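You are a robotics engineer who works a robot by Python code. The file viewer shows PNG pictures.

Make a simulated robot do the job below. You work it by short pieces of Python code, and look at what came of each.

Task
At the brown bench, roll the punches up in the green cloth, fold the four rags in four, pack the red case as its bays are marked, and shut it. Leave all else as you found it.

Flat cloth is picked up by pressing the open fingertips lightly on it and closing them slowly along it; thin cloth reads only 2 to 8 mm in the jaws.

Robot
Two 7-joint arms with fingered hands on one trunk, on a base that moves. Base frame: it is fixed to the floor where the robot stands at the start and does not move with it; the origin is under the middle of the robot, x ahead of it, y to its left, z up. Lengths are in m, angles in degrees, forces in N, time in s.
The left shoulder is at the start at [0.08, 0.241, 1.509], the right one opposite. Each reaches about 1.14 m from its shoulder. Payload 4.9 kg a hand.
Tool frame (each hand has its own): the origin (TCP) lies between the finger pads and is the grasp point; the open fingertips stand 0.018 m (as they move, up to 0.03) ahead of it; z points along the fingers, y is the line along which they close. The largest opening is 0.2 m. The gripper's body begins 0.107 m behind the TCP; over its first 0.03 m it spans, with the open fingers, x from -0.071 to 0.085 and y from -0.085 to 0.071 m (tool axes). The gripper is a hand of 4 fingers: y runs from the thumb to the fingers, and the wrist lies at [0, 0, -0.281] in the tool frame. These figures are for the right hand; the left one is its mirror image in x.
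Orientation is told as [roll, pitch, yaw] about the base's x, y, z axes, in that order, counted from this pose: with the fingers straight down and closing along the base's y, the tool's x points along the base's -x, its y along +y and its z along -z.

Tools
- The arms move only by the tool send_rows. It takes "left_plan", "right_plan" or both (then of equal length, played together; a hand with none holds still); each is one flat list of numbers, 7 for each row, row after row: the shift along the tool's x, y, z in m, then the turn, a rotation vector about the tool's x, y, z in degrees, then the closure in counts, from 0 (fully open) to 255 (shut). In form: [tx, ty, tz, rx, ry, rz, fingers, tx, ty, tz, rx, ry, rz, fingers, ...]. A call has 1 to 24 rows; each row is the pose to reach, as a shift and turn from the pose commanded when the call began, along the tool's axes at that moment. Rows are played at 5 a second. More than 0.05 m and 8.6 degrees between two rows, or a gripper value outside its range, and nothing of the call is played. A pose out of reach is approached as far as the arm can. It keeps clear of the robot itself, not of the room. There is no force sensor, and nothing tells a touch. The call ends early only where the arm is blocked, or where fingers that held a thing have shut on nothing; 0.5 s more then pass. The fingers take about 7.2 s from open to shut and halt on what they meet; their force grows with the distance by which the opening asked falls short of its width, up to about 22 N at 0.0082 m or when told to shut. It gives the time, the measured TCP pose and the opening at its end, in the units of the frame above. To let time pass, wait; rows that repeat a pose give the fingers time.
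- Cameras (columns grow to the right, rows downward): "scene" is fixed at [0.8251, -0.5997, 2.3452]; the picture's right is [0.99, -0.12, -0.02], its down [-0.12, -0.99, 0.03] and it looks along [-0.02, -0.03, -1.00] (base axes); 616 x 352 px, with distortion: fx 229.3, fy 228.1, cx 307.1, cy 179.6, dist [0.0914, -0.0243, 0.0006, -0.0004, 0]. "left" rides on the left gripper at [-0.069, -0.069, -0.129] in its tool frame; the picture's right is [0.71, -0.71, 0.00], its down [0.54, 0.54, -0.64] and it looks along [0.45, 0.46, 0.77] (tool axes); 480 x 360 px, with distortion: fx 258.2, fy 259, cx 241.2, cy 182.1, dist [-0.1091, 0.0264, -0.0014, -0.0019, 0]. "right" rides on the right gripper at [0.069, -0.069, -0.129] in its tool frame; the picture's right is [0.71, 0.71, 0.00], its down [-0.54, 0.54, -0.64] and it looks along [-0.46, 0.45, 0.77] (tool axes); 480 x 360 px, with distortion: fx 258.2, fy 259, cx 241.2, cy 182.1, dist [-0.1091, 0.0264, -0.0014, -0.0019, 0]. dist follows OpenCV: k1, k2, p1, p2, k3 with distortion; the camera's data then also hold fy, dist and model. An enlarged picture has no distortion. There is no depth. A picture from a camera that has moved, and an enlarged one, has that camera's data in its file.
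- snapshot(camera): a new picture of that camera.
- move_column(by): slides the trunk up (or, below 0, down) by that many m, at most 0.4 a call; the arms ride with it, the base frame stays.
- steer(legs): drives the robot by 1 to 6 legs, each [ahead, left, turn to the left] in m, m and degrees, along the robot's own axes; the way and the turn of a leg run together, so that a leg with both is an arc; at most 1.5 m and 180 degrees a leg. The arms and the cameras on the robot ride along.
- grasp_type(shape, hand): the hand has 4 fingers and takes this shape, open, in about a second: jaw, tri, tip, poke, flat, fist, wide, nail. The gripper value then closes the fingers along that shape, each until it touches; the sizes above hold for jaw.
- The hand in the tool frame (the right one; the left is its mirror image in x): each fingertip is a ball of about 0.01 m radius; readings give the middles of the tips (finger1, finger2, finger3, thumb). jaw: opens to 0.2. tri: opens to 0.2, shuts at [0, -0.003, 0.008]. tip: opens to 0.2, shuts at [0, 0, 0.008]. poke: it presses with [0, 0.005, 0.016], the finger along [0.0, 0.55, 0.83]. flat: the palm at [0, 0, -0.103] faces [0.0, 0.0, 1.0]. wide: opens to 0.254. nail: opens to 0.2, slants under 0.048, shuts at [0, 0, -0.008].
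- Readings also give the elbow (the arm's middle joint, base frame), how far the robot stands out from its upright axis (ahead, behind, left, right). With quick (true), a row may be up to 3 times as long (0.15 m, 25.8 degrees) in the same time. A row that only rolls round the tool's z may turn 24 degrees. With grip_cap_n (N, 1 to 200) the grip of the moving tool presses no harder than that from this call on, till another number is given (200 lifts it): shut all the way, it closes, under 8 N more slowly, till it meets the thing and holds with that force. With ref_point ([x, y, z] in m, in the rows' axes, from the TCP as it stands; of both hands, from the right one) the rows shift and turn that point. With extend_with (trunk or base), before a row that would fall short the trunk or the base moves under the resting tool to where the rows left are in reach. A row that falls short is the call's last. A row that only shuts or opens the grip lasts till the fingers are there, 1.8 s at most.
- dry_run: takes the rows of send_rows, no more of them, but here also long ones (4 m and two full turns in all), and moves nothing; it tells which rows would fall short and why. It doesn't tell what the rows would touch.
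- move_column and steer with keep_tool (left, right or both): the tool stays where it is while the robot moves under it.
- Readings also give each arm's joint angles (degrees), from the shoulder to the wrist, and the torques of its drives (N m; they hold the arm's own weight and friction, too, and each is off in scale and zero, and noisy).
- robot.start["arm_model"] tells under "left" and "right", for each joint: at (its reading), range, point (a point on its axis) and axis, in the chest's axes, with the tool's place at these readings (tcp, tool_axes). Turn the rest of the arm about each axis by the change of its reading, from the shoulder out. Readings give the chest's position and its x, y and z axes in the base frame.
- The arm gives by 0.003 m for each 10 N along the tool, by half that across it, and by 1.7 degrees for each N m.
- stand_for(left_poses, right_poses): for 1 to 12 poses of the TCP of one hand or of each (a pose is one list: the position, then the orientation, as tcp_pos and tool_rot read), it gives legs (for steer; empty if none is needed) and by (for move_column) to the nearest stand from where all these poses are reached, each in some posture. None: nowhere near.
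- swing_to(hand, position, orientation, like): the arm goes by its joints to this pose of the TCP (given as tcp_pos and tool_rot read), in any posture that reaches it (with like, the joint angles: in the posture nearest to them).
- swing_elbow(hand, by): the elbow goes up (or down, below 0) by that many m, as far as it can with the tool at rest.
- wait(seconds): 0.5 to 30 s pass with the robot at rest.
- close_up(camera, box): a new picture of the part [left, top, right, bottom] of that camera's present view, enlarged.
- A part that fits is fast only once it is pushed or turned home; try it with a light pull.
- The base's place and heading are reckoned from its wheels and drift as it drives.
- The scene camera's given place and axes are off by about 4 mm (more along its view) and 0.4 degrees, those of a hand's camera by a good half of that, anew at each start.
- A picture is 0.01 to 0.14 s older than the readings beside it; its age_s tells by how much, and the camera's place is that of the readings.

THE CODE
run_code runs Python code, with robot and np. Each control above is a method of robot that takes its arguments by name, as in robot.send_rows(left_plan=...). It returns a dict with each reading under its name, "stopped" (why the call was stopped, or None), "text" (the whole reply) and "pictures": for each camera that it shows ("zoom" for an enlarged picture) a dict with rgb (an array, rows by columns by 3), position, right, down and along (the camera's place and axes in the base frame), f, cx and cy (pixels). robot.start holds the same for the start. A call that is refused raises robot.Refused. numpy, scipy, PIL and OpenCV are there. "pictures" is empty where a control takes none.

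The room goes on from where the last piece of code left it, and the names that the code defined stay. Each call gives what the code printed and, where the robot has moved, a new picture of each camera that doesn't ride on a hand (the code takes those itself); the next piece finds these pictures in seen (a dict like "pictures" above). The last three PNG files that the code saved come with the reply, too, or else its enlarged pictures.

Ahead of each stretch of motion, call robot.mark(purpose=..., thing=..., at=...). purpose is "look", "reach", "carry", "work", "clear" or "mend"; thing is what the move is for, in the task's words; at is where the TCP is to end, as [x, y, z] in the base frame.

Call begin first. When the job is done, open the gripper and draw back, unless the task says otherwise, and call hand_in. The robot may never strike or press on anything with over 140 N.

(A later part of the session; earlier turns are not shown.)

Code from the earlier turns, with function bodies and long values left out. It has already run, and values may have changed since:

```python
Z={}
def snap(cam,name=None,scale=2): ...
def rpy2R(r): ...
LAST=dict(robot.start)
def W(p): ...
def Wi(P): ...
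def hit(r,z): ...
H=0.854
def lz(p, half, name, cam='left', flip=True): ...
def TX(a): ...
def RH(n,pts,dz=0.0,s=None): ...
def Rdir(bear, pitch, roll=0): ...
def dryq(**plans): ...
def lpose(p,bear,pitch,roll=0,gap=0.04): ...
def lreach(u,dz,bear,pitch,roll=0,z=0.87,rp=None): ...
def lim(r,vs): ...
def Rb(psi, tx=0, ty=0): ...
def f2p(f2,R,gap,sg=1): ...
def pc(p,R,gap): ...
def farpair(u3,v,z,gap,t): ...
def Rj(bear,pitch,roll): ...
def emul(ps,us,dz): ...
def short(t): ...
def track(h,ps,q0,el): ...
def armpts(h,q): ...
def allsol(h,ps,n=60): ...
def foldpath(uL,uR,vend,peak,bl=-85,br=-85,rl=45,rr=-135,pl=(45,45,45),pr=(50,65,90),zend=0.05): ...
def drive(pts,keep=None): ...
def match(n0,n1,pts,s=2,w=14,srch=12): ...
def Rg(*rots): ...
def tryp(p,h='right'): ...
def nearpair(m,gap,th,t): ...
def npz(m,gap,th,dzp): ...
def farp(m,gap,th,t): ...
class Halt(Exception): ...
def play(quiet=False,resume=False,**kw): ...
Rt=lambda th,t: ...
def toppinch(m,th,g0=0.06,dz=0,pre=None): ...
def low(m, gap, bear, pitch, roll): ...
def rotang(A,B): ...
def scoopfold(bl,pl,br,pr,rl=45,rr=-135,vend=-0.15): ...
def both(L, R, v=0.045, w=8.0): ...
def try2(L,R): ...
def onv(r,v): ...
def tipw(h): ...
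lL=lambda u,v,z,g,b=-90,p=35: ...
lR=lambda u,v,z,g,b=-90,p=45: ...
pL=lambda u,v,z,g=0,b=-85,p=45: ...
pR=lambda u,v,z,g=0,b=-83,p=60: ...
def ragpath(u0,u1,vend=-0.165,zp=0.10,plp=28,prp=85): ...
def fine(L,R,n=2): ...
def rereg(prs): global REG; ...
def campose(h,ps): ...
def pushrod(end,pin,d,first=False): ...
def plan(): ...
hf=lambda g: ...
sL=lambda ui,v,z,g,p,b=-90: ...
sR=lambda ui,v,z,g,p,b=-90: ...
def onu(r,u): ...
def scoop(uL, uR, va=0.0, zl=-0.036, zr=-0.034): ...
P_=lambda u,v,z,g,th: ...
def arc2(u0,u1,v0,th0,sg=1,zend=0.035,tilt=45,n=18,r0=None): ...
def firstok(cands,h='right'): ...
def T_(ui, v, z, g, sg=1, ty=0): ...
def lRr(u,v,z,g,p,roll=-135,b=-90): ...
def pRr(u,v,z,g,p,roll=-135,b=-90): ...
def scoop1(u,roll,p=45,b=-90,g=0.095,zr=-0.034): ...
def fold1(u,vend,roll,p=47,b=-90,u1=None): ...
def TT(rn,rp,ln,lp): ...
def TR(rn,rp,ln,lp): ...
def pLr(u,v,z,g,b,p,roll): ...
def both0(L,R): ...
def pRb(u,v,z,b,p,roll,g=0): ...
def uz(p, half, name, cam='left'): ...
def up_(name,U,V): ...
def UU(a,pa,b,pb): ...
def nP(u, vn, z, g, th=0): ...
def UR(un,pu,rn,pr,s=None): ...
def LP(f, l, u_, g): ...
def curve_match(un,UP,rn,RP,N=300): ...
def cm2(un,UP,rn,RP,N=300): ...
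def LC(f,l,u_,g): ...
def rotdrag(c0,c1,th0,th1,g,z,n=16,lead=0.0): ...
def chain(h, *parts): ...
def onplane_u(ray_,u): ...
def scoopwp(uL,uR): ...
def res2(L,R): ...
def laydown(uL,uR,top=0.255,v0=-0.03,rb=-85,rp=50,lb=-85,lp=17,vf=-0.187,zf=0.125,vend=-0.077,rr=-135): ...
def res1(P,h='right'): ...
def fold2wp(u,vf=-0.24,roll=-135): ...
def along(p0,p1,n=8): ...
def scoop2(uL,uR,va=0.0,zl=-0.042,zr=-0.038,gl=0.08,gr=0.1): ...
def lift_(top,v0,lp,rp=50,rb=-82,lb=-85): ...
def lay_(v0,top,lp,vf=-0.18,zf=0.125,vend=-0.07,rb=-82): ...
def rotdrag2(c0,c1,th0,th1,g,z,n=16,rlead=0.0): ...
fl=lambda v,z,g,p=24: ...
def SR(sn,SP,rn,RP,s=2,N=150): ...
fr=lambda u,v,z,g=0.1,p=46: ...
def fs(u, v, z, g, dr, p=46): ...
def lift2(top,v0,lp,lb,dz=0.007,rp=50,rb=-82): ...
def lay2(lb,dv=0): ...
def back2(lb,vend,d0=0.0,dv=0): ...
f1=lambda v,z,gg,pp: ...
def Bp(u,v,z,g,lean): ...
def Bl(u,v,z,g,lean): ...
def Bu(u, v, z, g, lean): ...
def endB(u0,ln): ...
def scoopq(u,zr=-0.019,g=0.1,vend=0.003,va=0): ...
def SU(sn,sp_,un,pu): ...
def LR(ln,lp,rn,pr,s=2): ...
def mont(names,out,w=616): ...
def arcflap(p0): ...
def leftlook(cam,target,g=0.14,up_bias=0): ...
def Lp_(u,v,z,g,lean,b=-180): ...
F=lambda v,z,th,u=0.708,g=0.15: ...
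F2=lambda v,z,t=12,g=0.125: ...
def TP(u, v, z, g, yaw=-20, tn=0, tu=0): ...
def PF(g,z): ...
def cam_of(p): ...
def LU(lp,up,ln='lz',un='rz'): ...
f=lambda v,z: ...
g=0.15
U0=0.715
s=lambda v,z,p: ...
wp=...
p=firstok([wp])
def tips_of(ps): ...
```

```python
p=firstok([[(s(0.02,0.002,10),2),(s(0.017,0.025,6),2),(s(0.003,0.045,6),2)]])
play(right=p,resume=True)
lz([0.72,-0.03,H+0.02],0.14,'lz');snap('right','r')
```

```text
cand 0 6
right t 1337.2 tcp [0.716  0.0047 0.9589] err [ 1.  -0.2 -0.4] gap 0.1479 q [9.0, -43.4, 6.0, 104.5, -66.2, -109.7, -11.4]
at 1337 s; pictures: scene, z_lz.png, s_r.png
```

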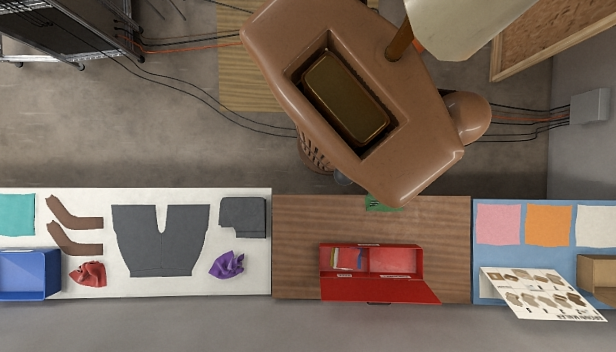

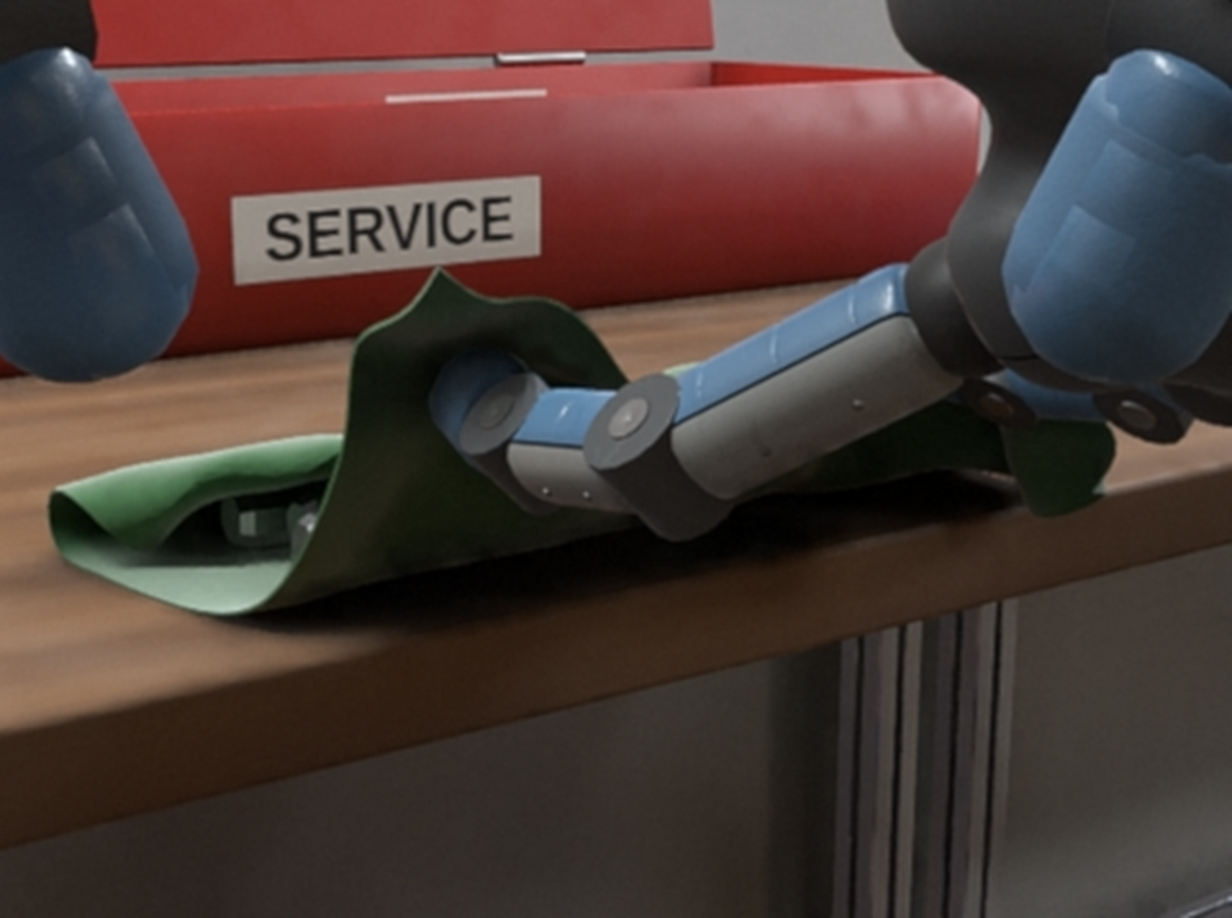

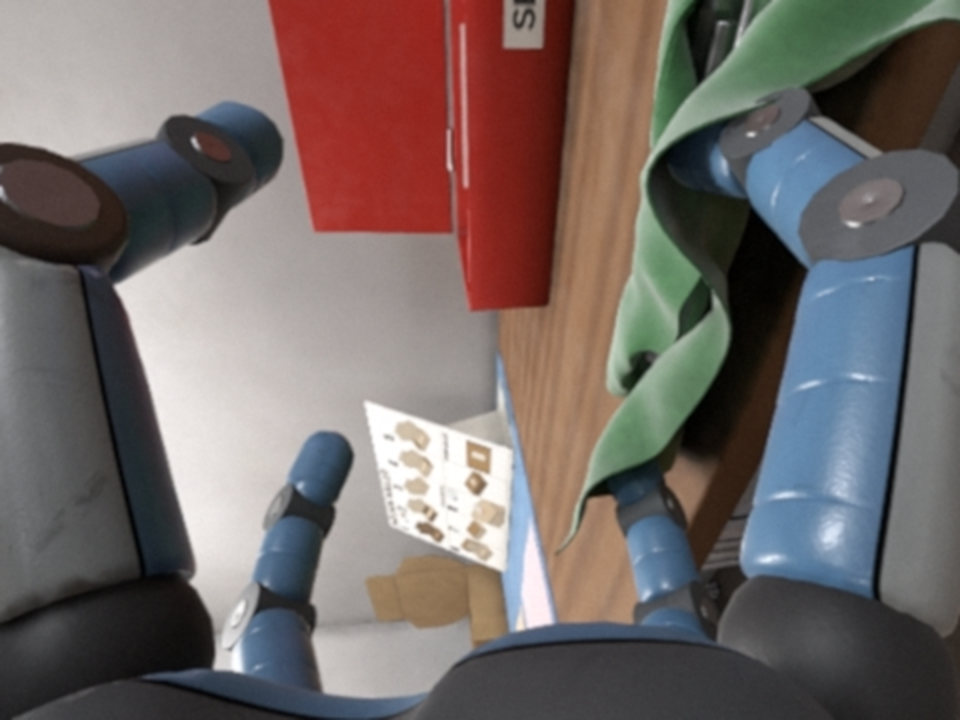

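```python
s2=lambda u,v,z,g,p:lRr(u,v,z,g,p)
p=firstok([[(s2(0.712,-0.022,0.044,0.17,8),3),(s2(0.71,-0.055,0.043,0.195,12),4)]])
play(right=p,resume=True)
lz([0.72,-0.05,H+0.02],0.14,'lz');snap('right','r')
```

```text
cand 0 7
right t 1339.4 tcp [ 0.7108 -0.0623  0.9728] err [0.8 0.5 0.1] gap 0.1947 q [10.3, -49.5, 13.6, 111.0, -59.6, -99.7, -14.2]
at 1340 s; pictures: scene, z_lz.png, s_r.png
```

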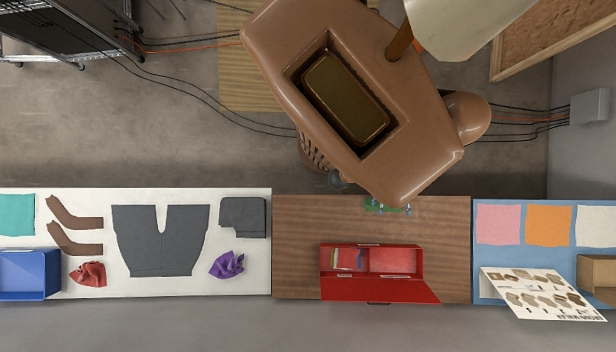

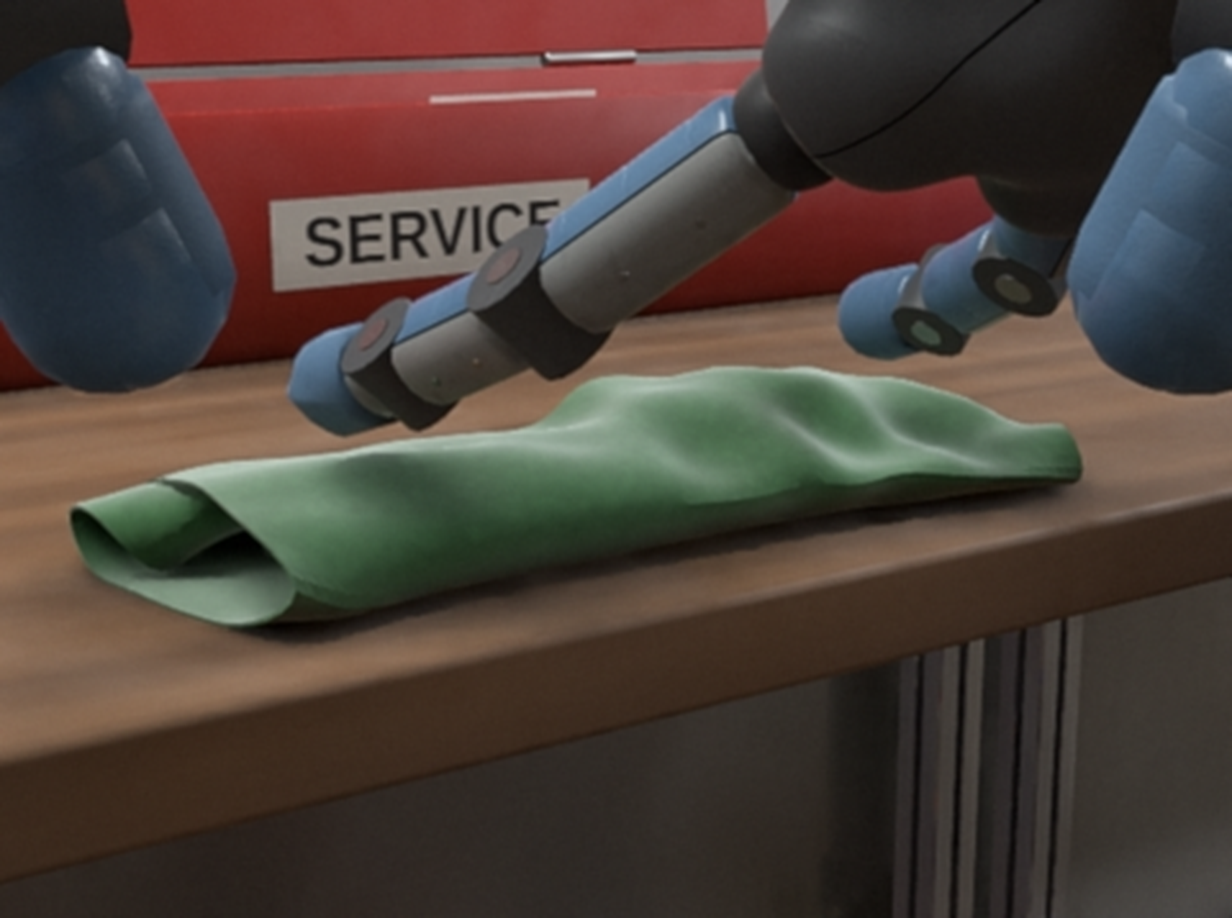

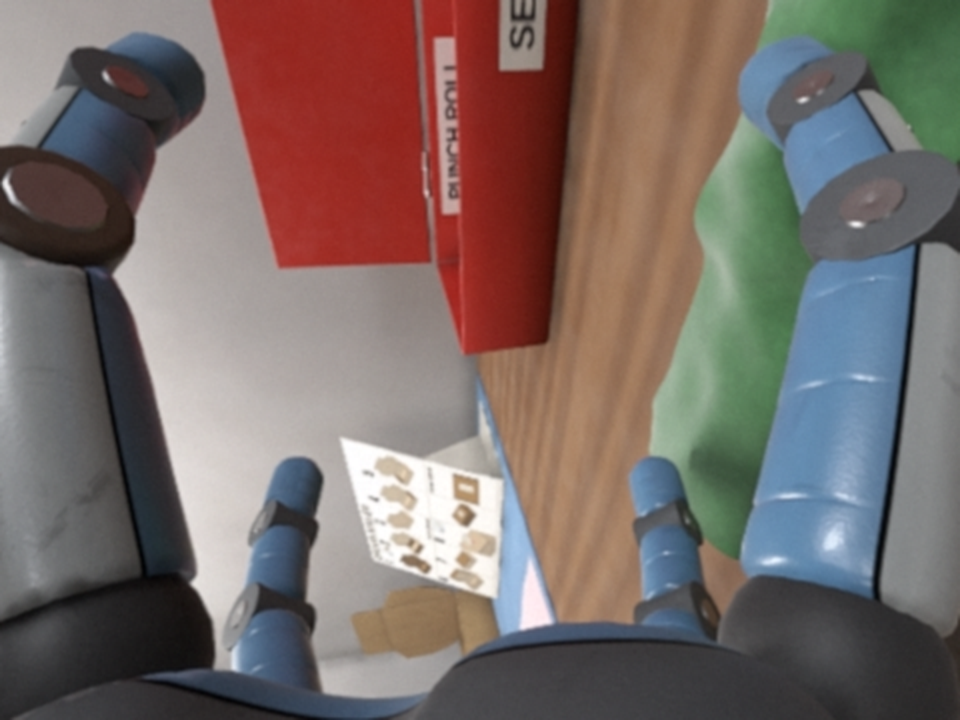

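```python
p=firstok([[s2(0.71,-0.02,0.048,0.18,40),s2(0.71,-0.002,0.022,0.17,65)]])
play(right=p,resume=True)
lz([0.72,-0.05,H+0.02],0.14,'lz');snap('right','r');uz([0.71,-0.06,H+0.0],0.15,'rz','right')
```

```text
cand 0 8
right t 1341.7 tcp [ 0.7109 -0.0594  0.911 ] err [ 0.9 -0.3 -0.5] gap 0.1683 q [13.0, -59.5, 35.4, 124.2, 5.3, -74.0, -38.2]
at 1342 s; pictures: scene, z_lz.png, s_r.png, z_rz.png
```

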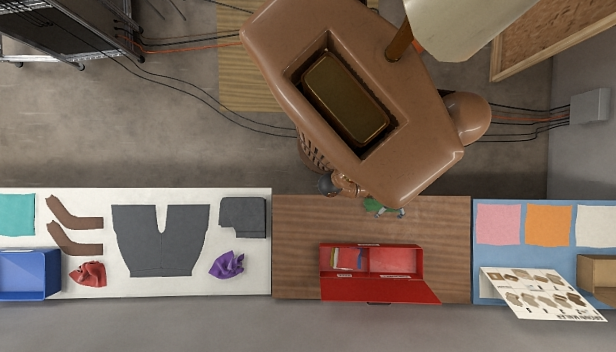

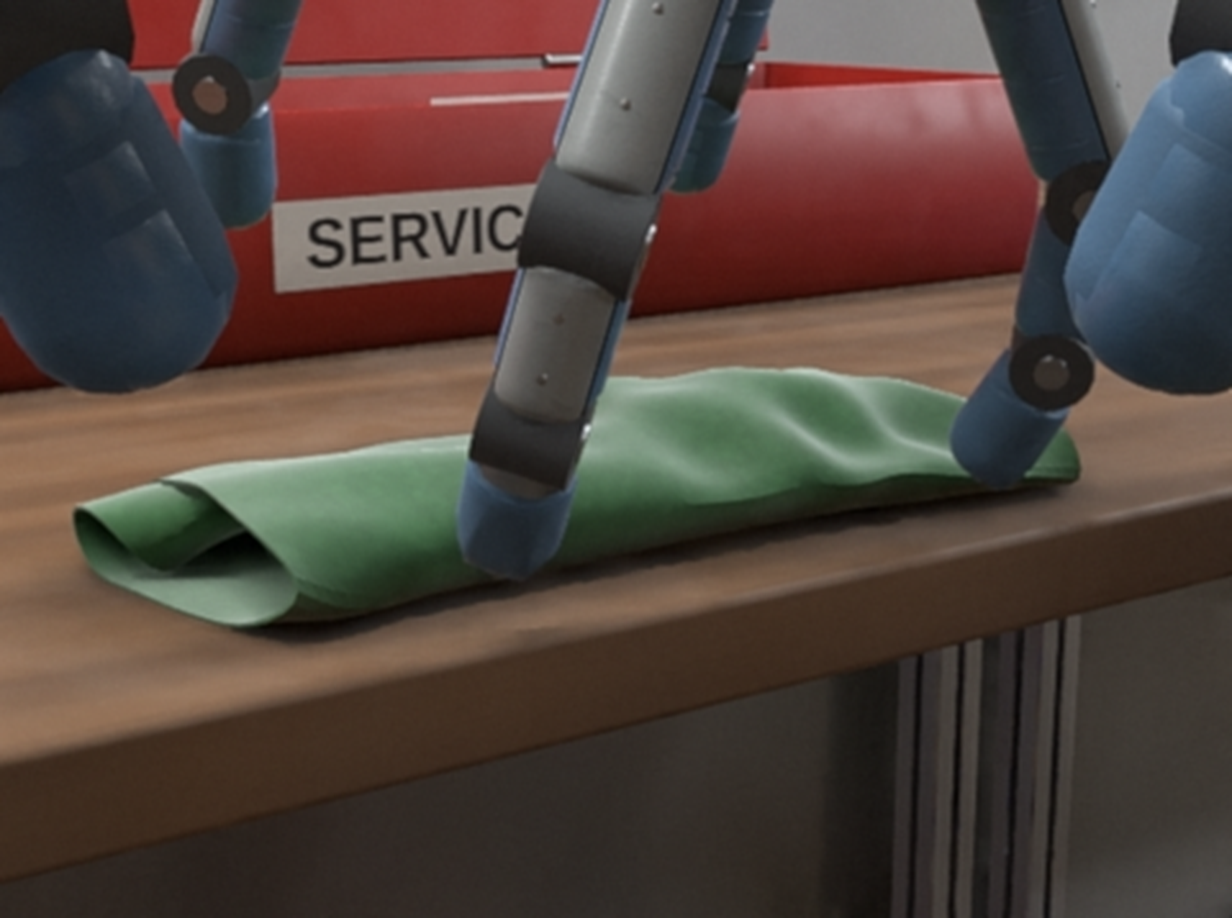

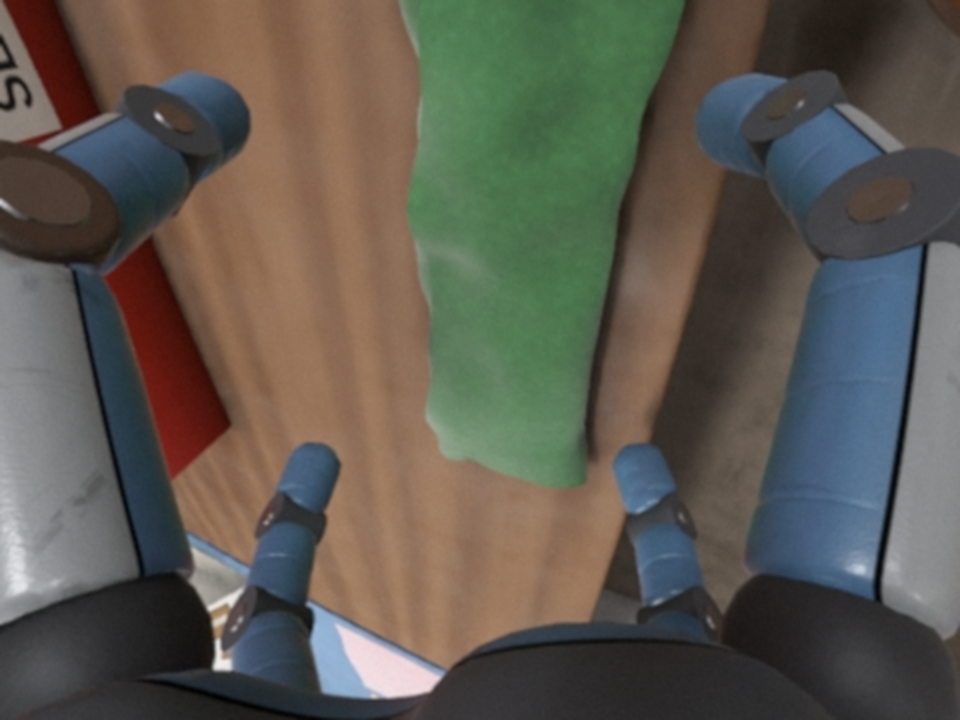

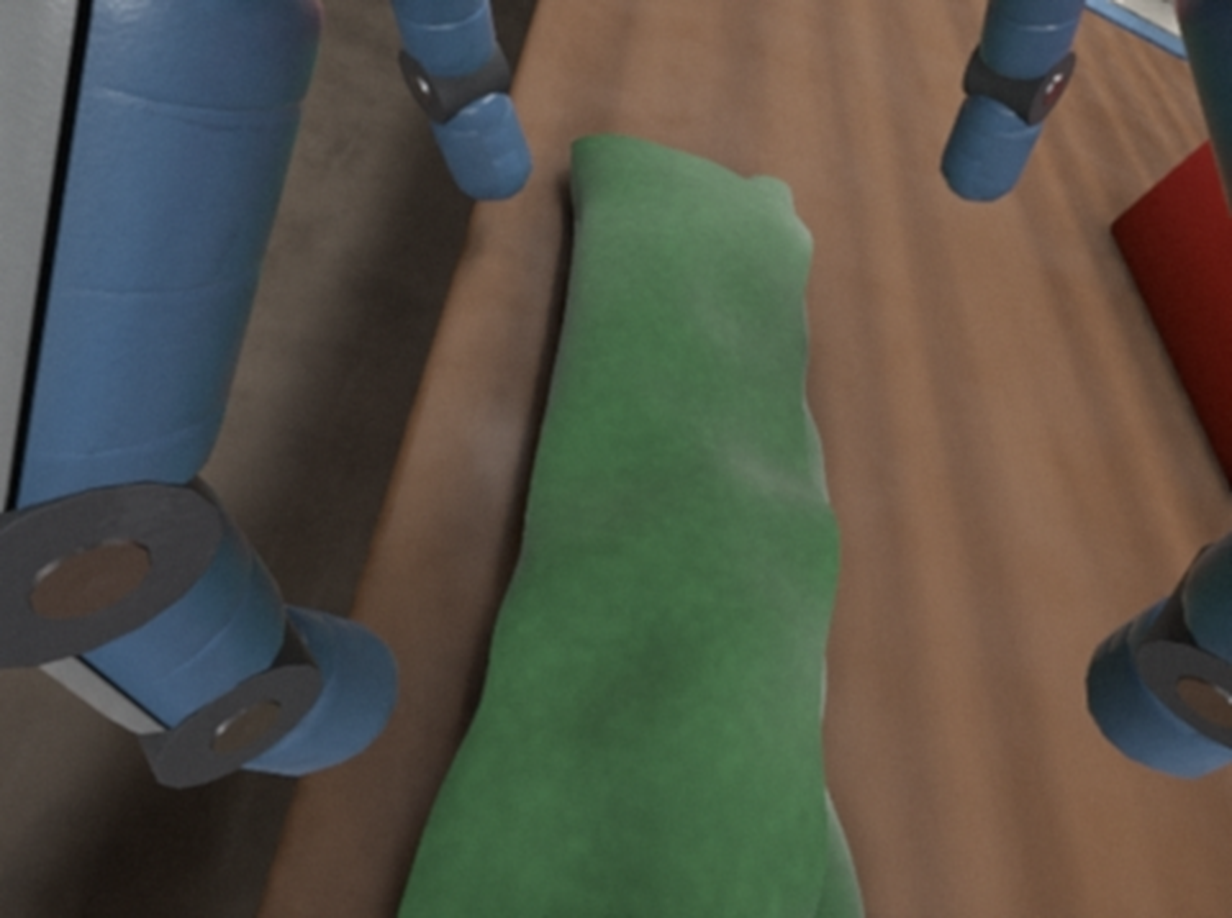

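```python
import cv2
Kc=np.array([[258.2,0,241.2],[0,259,182.1],[0,0,1]]);Dc=np.array([-0.1091,0.0264,-0.0014,-0.0019,0])
pic=Z['r'];Rw=rpy2R(LAST['right_tool_rot']);Pw=np.array(LAST['right_tcp_pos'])
Ax=np.c_[Rw.T@pic['right'],Rw.T@pic['down'],Rw.T@pic['along']];c0=Rw.T@(pic['position']-Pw);print(c0)
def jt(px,off=0.012):
    x=cv2.undistortPoints(np.array([[[(px[0]+.5)/2-.5,(px[1]+.5)/2-.5]]],float),Kc,Dc)[0,0];d=Ax@np.array([x[0],x[1],1]);X=c0+d*(off-c0[0])/d[0];return (-X[1]).round(4),X[2].round(4)
for gp,pip,dip,tip in [(0.2,(75,198),(145,90),(152,72)),(0.168,(45,198),(172,117),(208,115)),(0.148,(40,195),(210,145),(243,140)),(0.04,(235,268),(375,263),(405,275)),(0.01,(303,307),(425,308),(450,315))]:
    print(gp,jt(pip),jt(dip),jt(tip,0))
for p_ in [(575,140),(570,260),(545,420),(520,570),(480,710),(400,915),(790,185),(812,250),(808,400),(838,540),(825,700),(828,790),(862,915)]:print(p_,(Wi(hit(up_('rz',*p_),H+0.015))).round(4))
```

```text
[ 0.0691 -0.0699 -0.1291]
0.2 (np.float64(0.0919), np.float64(-0.064)) (np.float64(0.1011), np.float64(-0.0284)) (np.float64(0.1108), np.float64(0.0016))
0.168 (np.float64(0.0939), np.float64(-0.0673)) (np.float64(0.0946), np.float64(-0.0302)) (np.float64(0.0961), np.float64(0.0022))
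0.148 (np.float64(0.0945), np.float64(-0.0673)) (np.float64(0.0868), np.float64(-0.0298)) (np.float64(0.0867), np.float64(0.0034))
0.04 (np.float64(0.0699), np.float64(-0.0564)) (np.float64(0.0473), np.float64(-0.0262)) (np.float64(0.0328), np.float64(0.0009))
0.01 (np.float64(0.0573), np.float64(-0.0545)) (np.float64(0.0322), np.float64(-0.0283)) (np.float64(0.015), np.float64(-0.0011))
(575, 140) [ 0.8152 -0.0262  0.869 ]
(570, 260) [ 0.7635 -0.0314  0.869 ]
(545, 420) [ 0.7109 -0.0322  0.869 ]
(520, 570) [ 0.6744 -0.0324  0.869 ]
(480, 710) [ 0.6477 -0.0296  0.869 ]
(400, 915) [ 0.6178 -0.0233  0.869 ]
(790, 185) [ 0.8328 -0.1063  0.869 ]
(812, 250) [ 0.8016 -0.113   0.869 ]
(808, 400) [ 0.7372 -0.1062  0.869 ]
(838, 540) [ 0.6955 -0.1117  0.869 ]
(825, 700) [ 0.6566 -0.104   0.869 ]
(828, 790) [ 0.6393 -0.103   0.869 ]
(862, 915) [ 0.6188 -0.1085  0.869 ]
at 1342 s; pictures: none, as the robot has not moved
```

```python
UC=0.712
def cage(fv,fz,nv,nz,u=None):
    # far pair's middle and near pair's middle (v,z) -> pose
    u=UC if u is None else u
    sp=np.hypot(nv-fv,fz-nz);lean=np.degrees(np.arctan2(fz-nz,nv-fv));g=max(2*(sp/np.sqrt(2)-0.0095),0)
    return pRr(u,(fv+nv)/2,(fz+nz)/2,g,90-lean)
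robot.mark(purpose='carry',thing='punch roll: slide to the bench edge',at=W([UC,-0.01,H+0.01]).tolist())
p=firstok([[cage(-0.13,0.035,0.005,0.018),(cage(-0.128,0.0095,0.008,0.004),2),(cage(-0.10,0.0095,0.036,0.002),4)]])
play(right=p,resume=True);print(tipw('right'))
lz([0.72,-0.05,H+0.02],0.14,'lz');snap('right','r')
```

```text
cand 0 9
right t 1344.0 tcp [ 0.7125 -0.0316  0.8677] err [ 0.5 -0.1 -0. ] gap 0.174 q [13.8, -55.5, 44.5, 115.3, 34.0, -72.2, -57.2]
[[ 0.6448  0.036   0.0006]
 [ 0.7793  0.0348  0.0019]
 [ 0.7802 -0.101   0.0095]
 [ 0.643  -0.1015  0.009 ]]
at 1344 s; pictures: scene, z_lz.png, s_r.png
```

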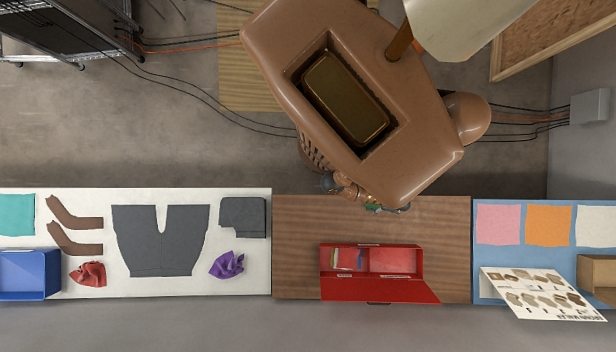

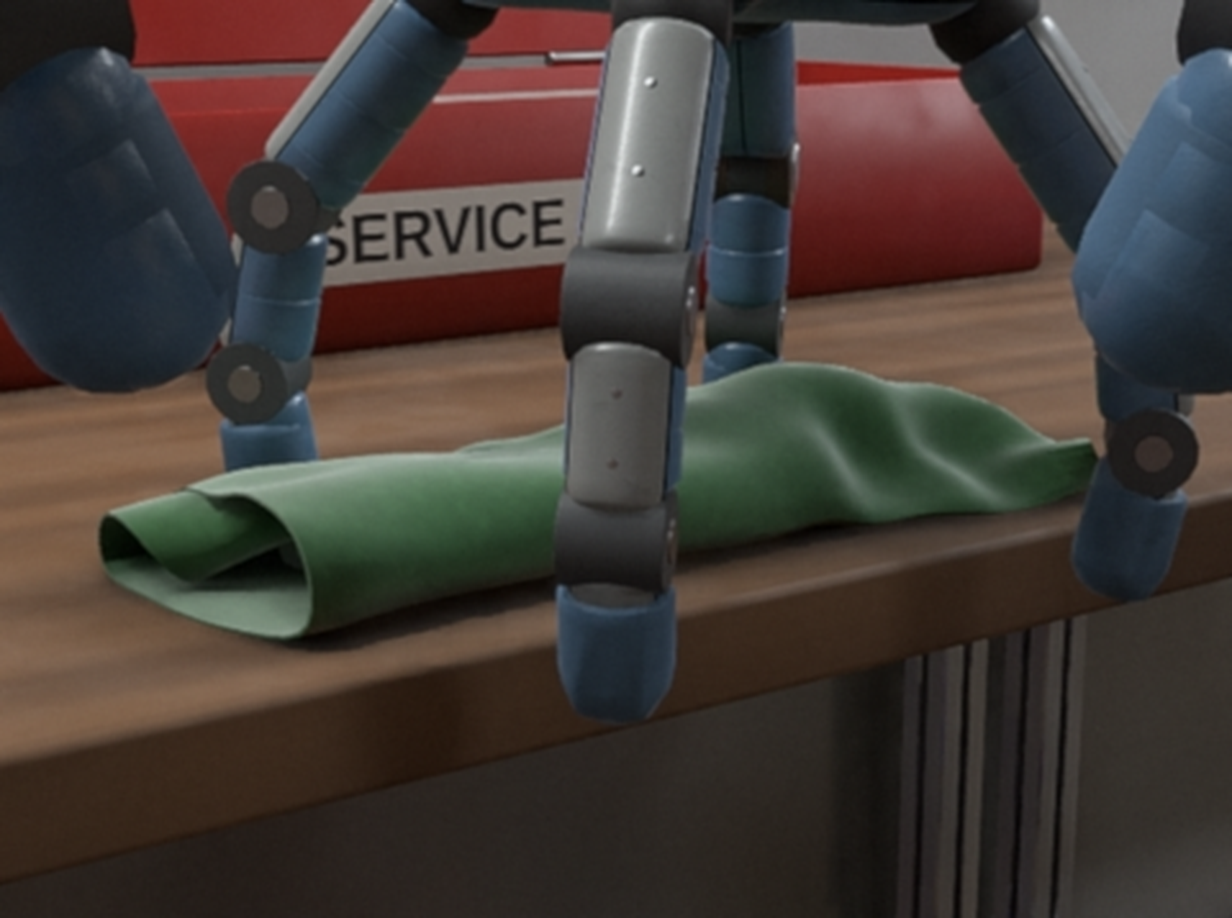

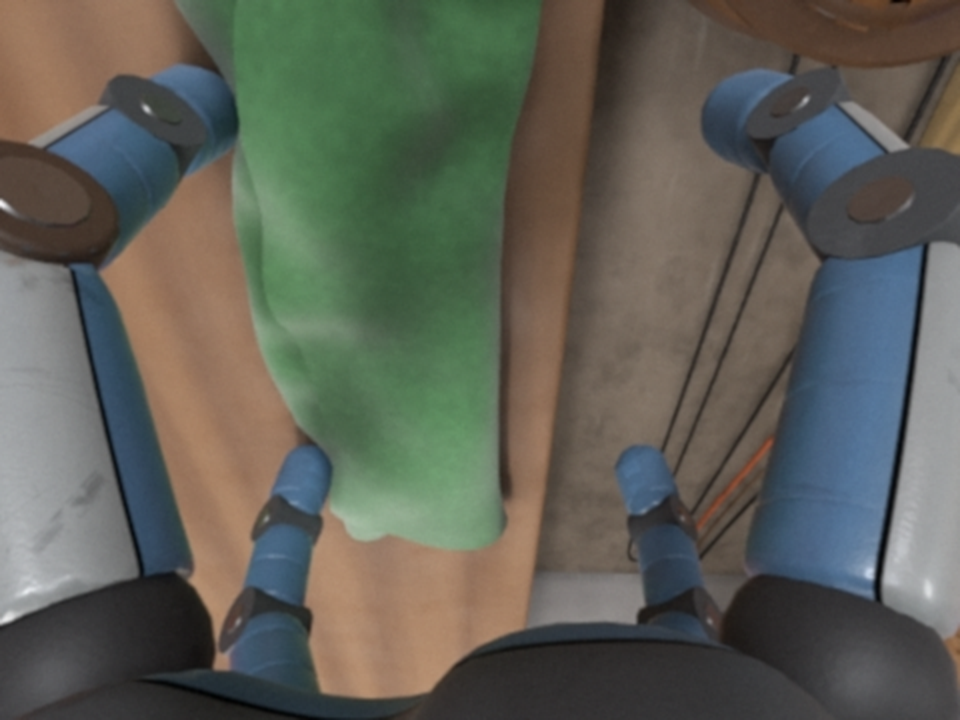

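```python
p=firstok([[(cage(-0.078,0.0095,0.058,0.002),4)]])
play(right=p,resume=True)
lz([0.72,-0.04,H+0.02],0.14,'lz');snap('right','r')
```

```text
cand 0 4
right t 1345.3 tcp [ 0.7129 -0.0095  0.8679] err [ 0.9 -0.1  0.2] gap 0.1731 q [13.5, -56.7, 41.5, 117.5, 32.1, -71.6, -53.4]
at 1345 s; pictures: scene, z_lz.png, s_r.png
```

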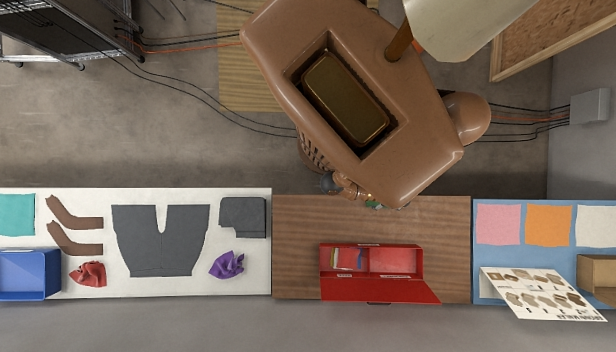

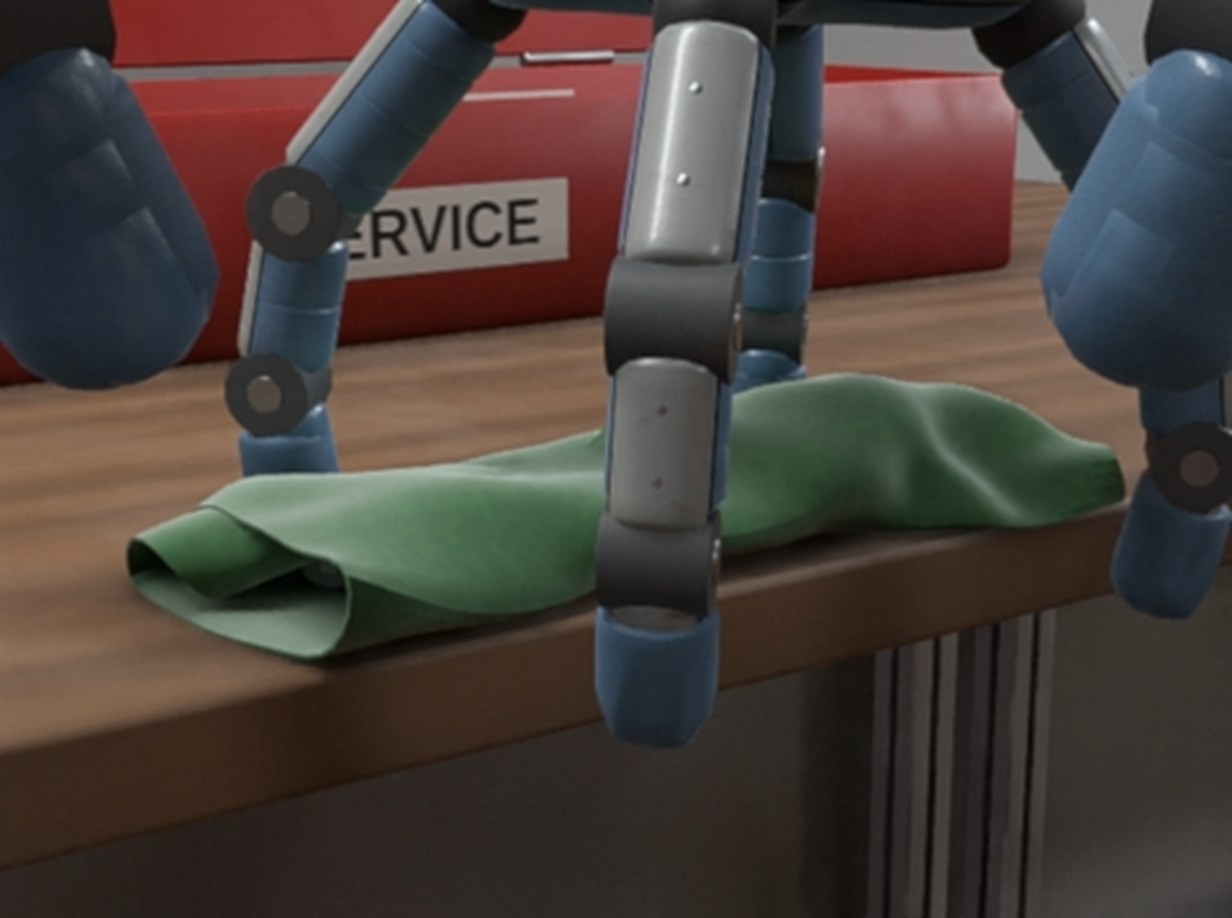

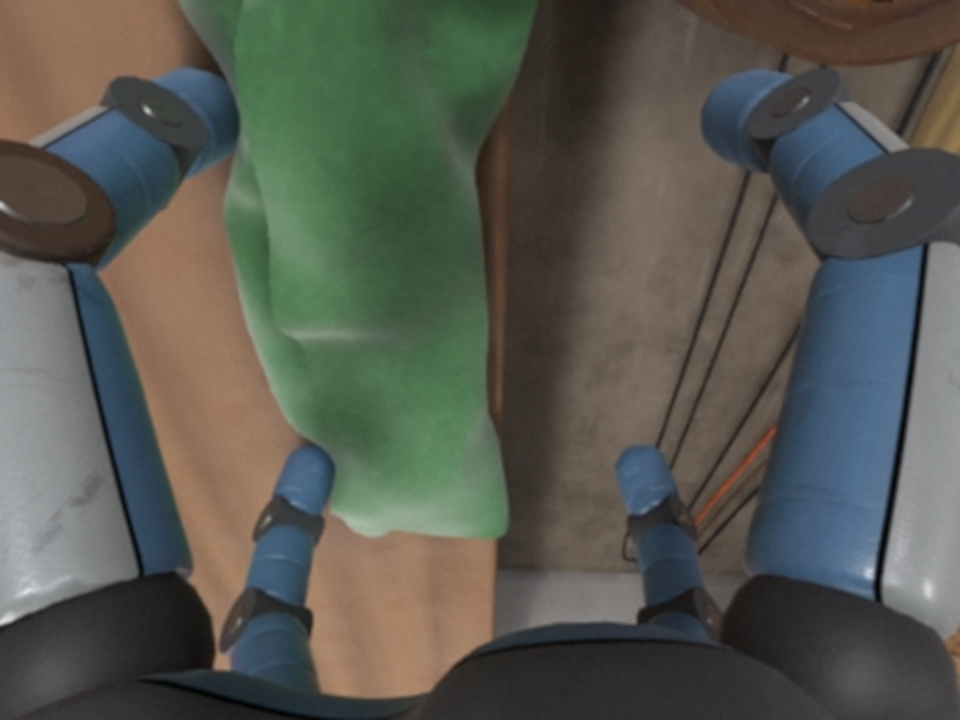

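```python
def cpath(pts,step=0.0035):
    # pts: (fv,fz,nv,nz); fine steps so that the fingers keep up
    out=[]
    for a,b in zip(pts[:-1],pts[1:]):
        a=np.array(a,float);b=np.array(b,float);sp=lambda x:np.hypot(x[2]-x[0],x[1]-x[3])
        n=int(max(1,np.ceil(abs(sp(a)-sp(b))/step),np.ceil(np.abs(a-b).max()/0.012)))
        out+=[cage(*(a+(b-a)*k/n)) for k in range(1,n+1)]
    return out
robot.mark(purpose='reach',thing='punch roll: cradle it at the bench edge',at=W([UC,0.0,H+0.0]).tolist())
p=cpath([(-0.078,0.0095,0.058,0.002),(-0.09,0.0105,0.04,-0.008),(-0.096,0.011,0.013,-0.02),(-0.075,0.011,0.012,-0.021),(-0.064,0.0112,0.012,-0.022)])
print(len(p),tryp(p),tryp(cpath([(-0.064,0.0112,0.012,-0.022),(-0.014,0.011,0.011,-0.015)])))
if tryp(p):
    play(right=p,resume=True,grip_cap_n=20);print(tipw('right'))
    lz([0.72,-0.02,H+0.01],0.14,'lz');snap('right','r')
```

```text
17 True True
right t 1349.2 tcp [ 0.7133 -0.0227  0.8555] err [ 1.3 -0.  -0.4] gap 0.0996 q [12.2, -56.3, 29.7, 118.6, 1.3, -71.0, -34.3]
[[ 0.6707  0.0128 -0.0228]
 [ 0.7566  0.0138 -0.0226]
 [ 0.7542 -0.0633  0.0111]
 [ 0.6722 -0.065   0.0104]]
at 1349 s; pictures: scene, z_lz.png, s_r.png
```

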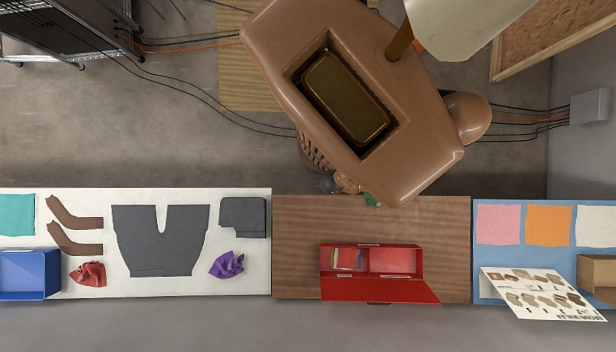

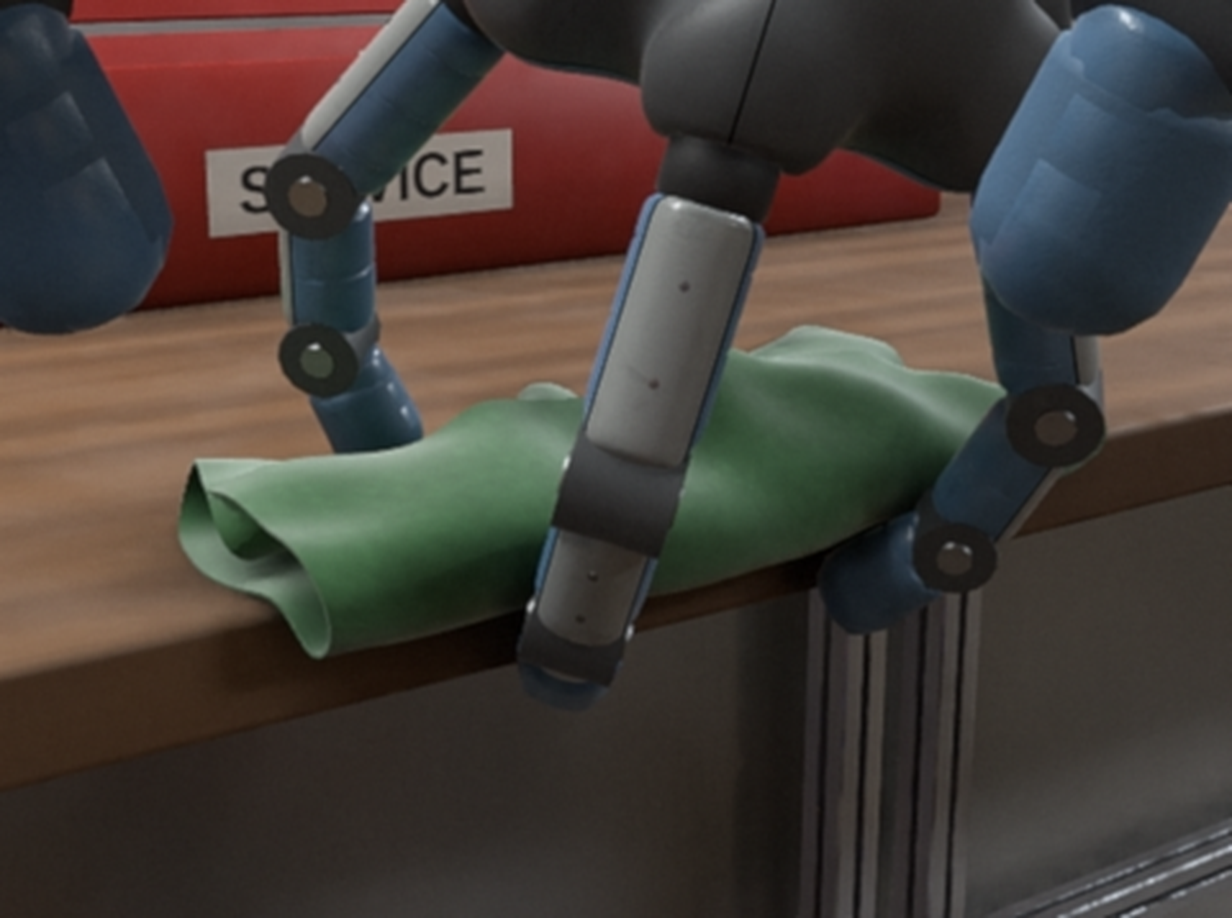

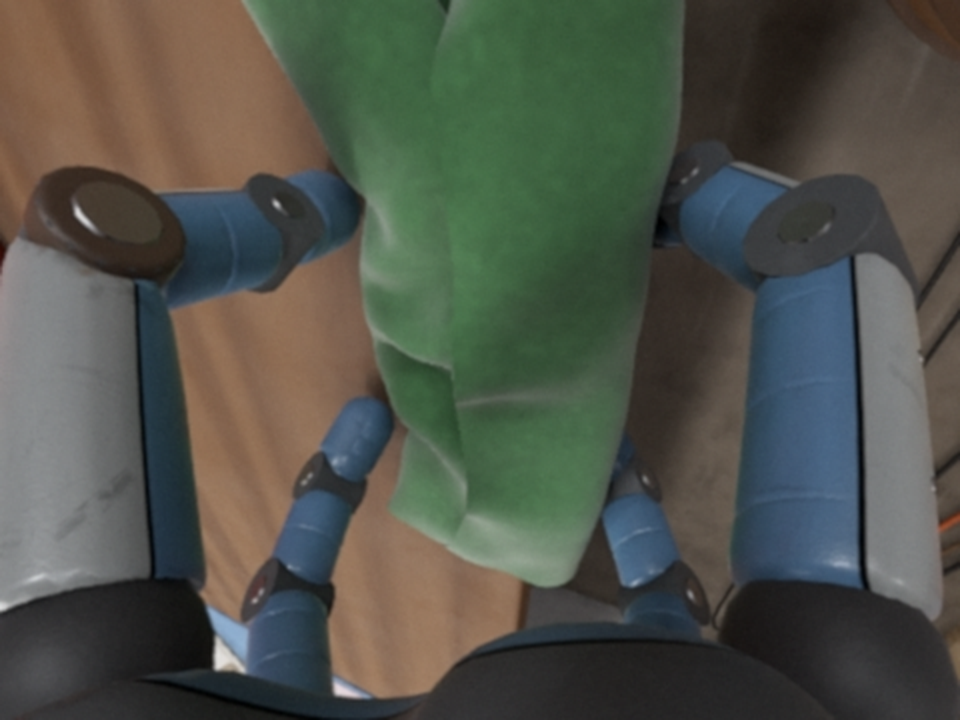

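```python
robot.mark(purpose='carry',thing='punch roll: rake it into the hand',at=W([UC,0.0,H+0.0]).tolist())
p=cpath([(-0.064,0.0112,0.012,-0.022),(-0.052,0.0112,0.011,-0.019),(-0.042,0.0112,0.0105,-0.018)],0.003)
play(right=p,resume=True);print(tipw('right'))
lz([0.72,-0.01,H+0.01],0.14,'lz');snap('right','r')
```

```text
right t 1351.6 tcp [ 0.7131 -0.0113  0.8568] err [ 1.2  0.4 -0.8] gap 0.0675 q [12.4, -55.5, 25.2, 119.3, -7.9, -73.8, -28.7]
[[ 0.6813  0.0115 -0.0197]
 [ 0.7442  0.012  -0.0195]
 [ 0.7441 -0.0407  0.0101]
 [ 0.6827 -0.0417  0.0109]]
at 1352 s; pictures: scene, z_lz.png, s_r.png
```

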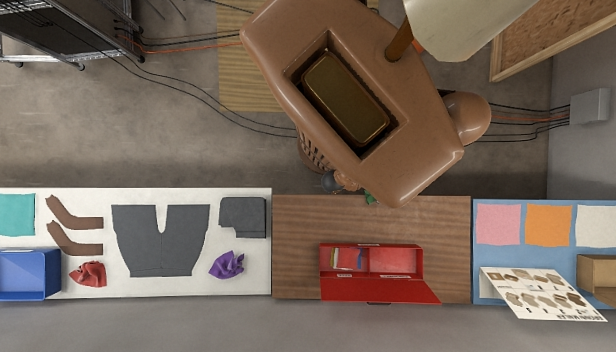

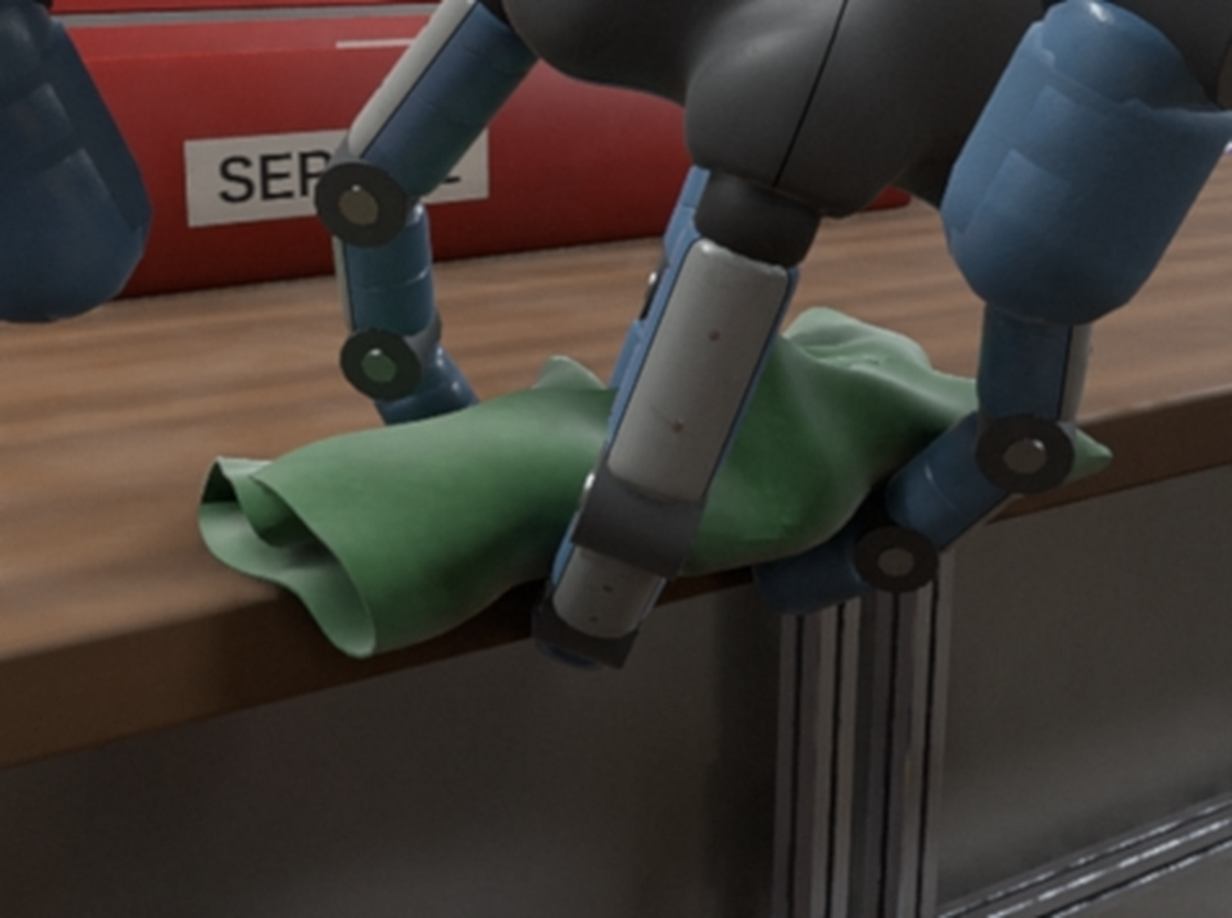

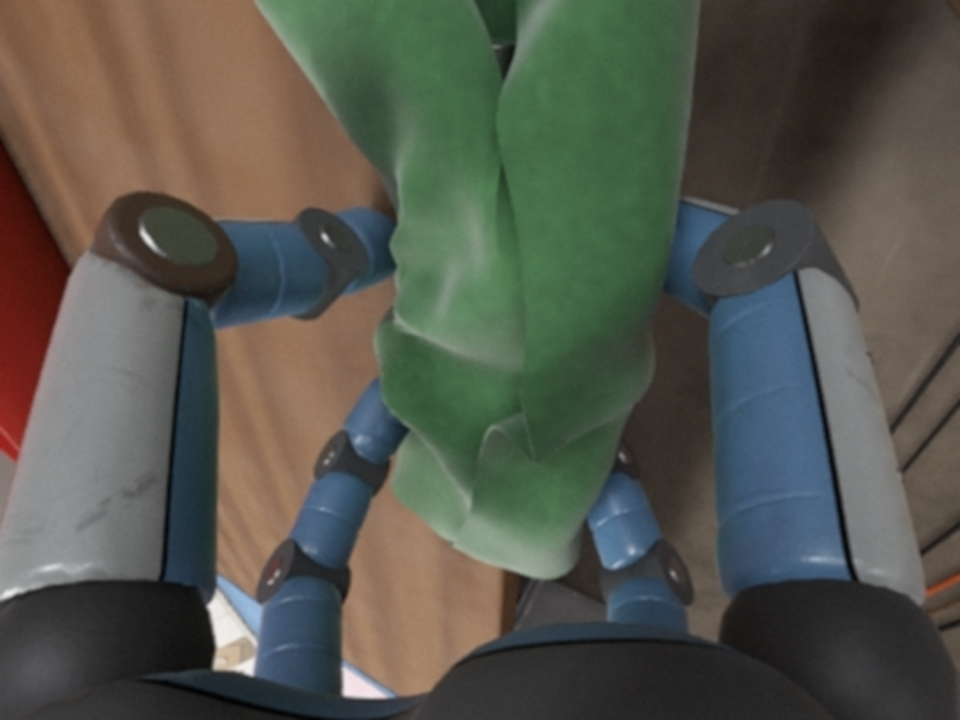

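```python
p=cpath([(-0.042,0.0112,0.0105,-0.018),(-0.031,0.0112,0.010,-0.017),(-0.022,0.0112,0.0098,-0.0155)],0.0025)
play(right=p,resume=True);print(tipw('right'))
lz([0.72,-0.0,H+0.01],0.14,'lz');snap('right','r')
```

```text
right t 1353.9 tcp [ 0.7129 -0.0009  0.8576] err [ 0.9 -0.1 -0.4] gap 0.0474 q [10.3, -53.2, 17.8, 116.9, -23.9, -80.1, -18.3]
[[ 0.6935  0.0109 -0.014 ]
 [ 0.733   0.0117 -0.015 ]
 [ 0.7322 -0.0197  0.013 ]
 [ 0.692  -0.0224  0.0113]]
at 1354 s; pictures: scene, z_lz.png, s_r.png
```

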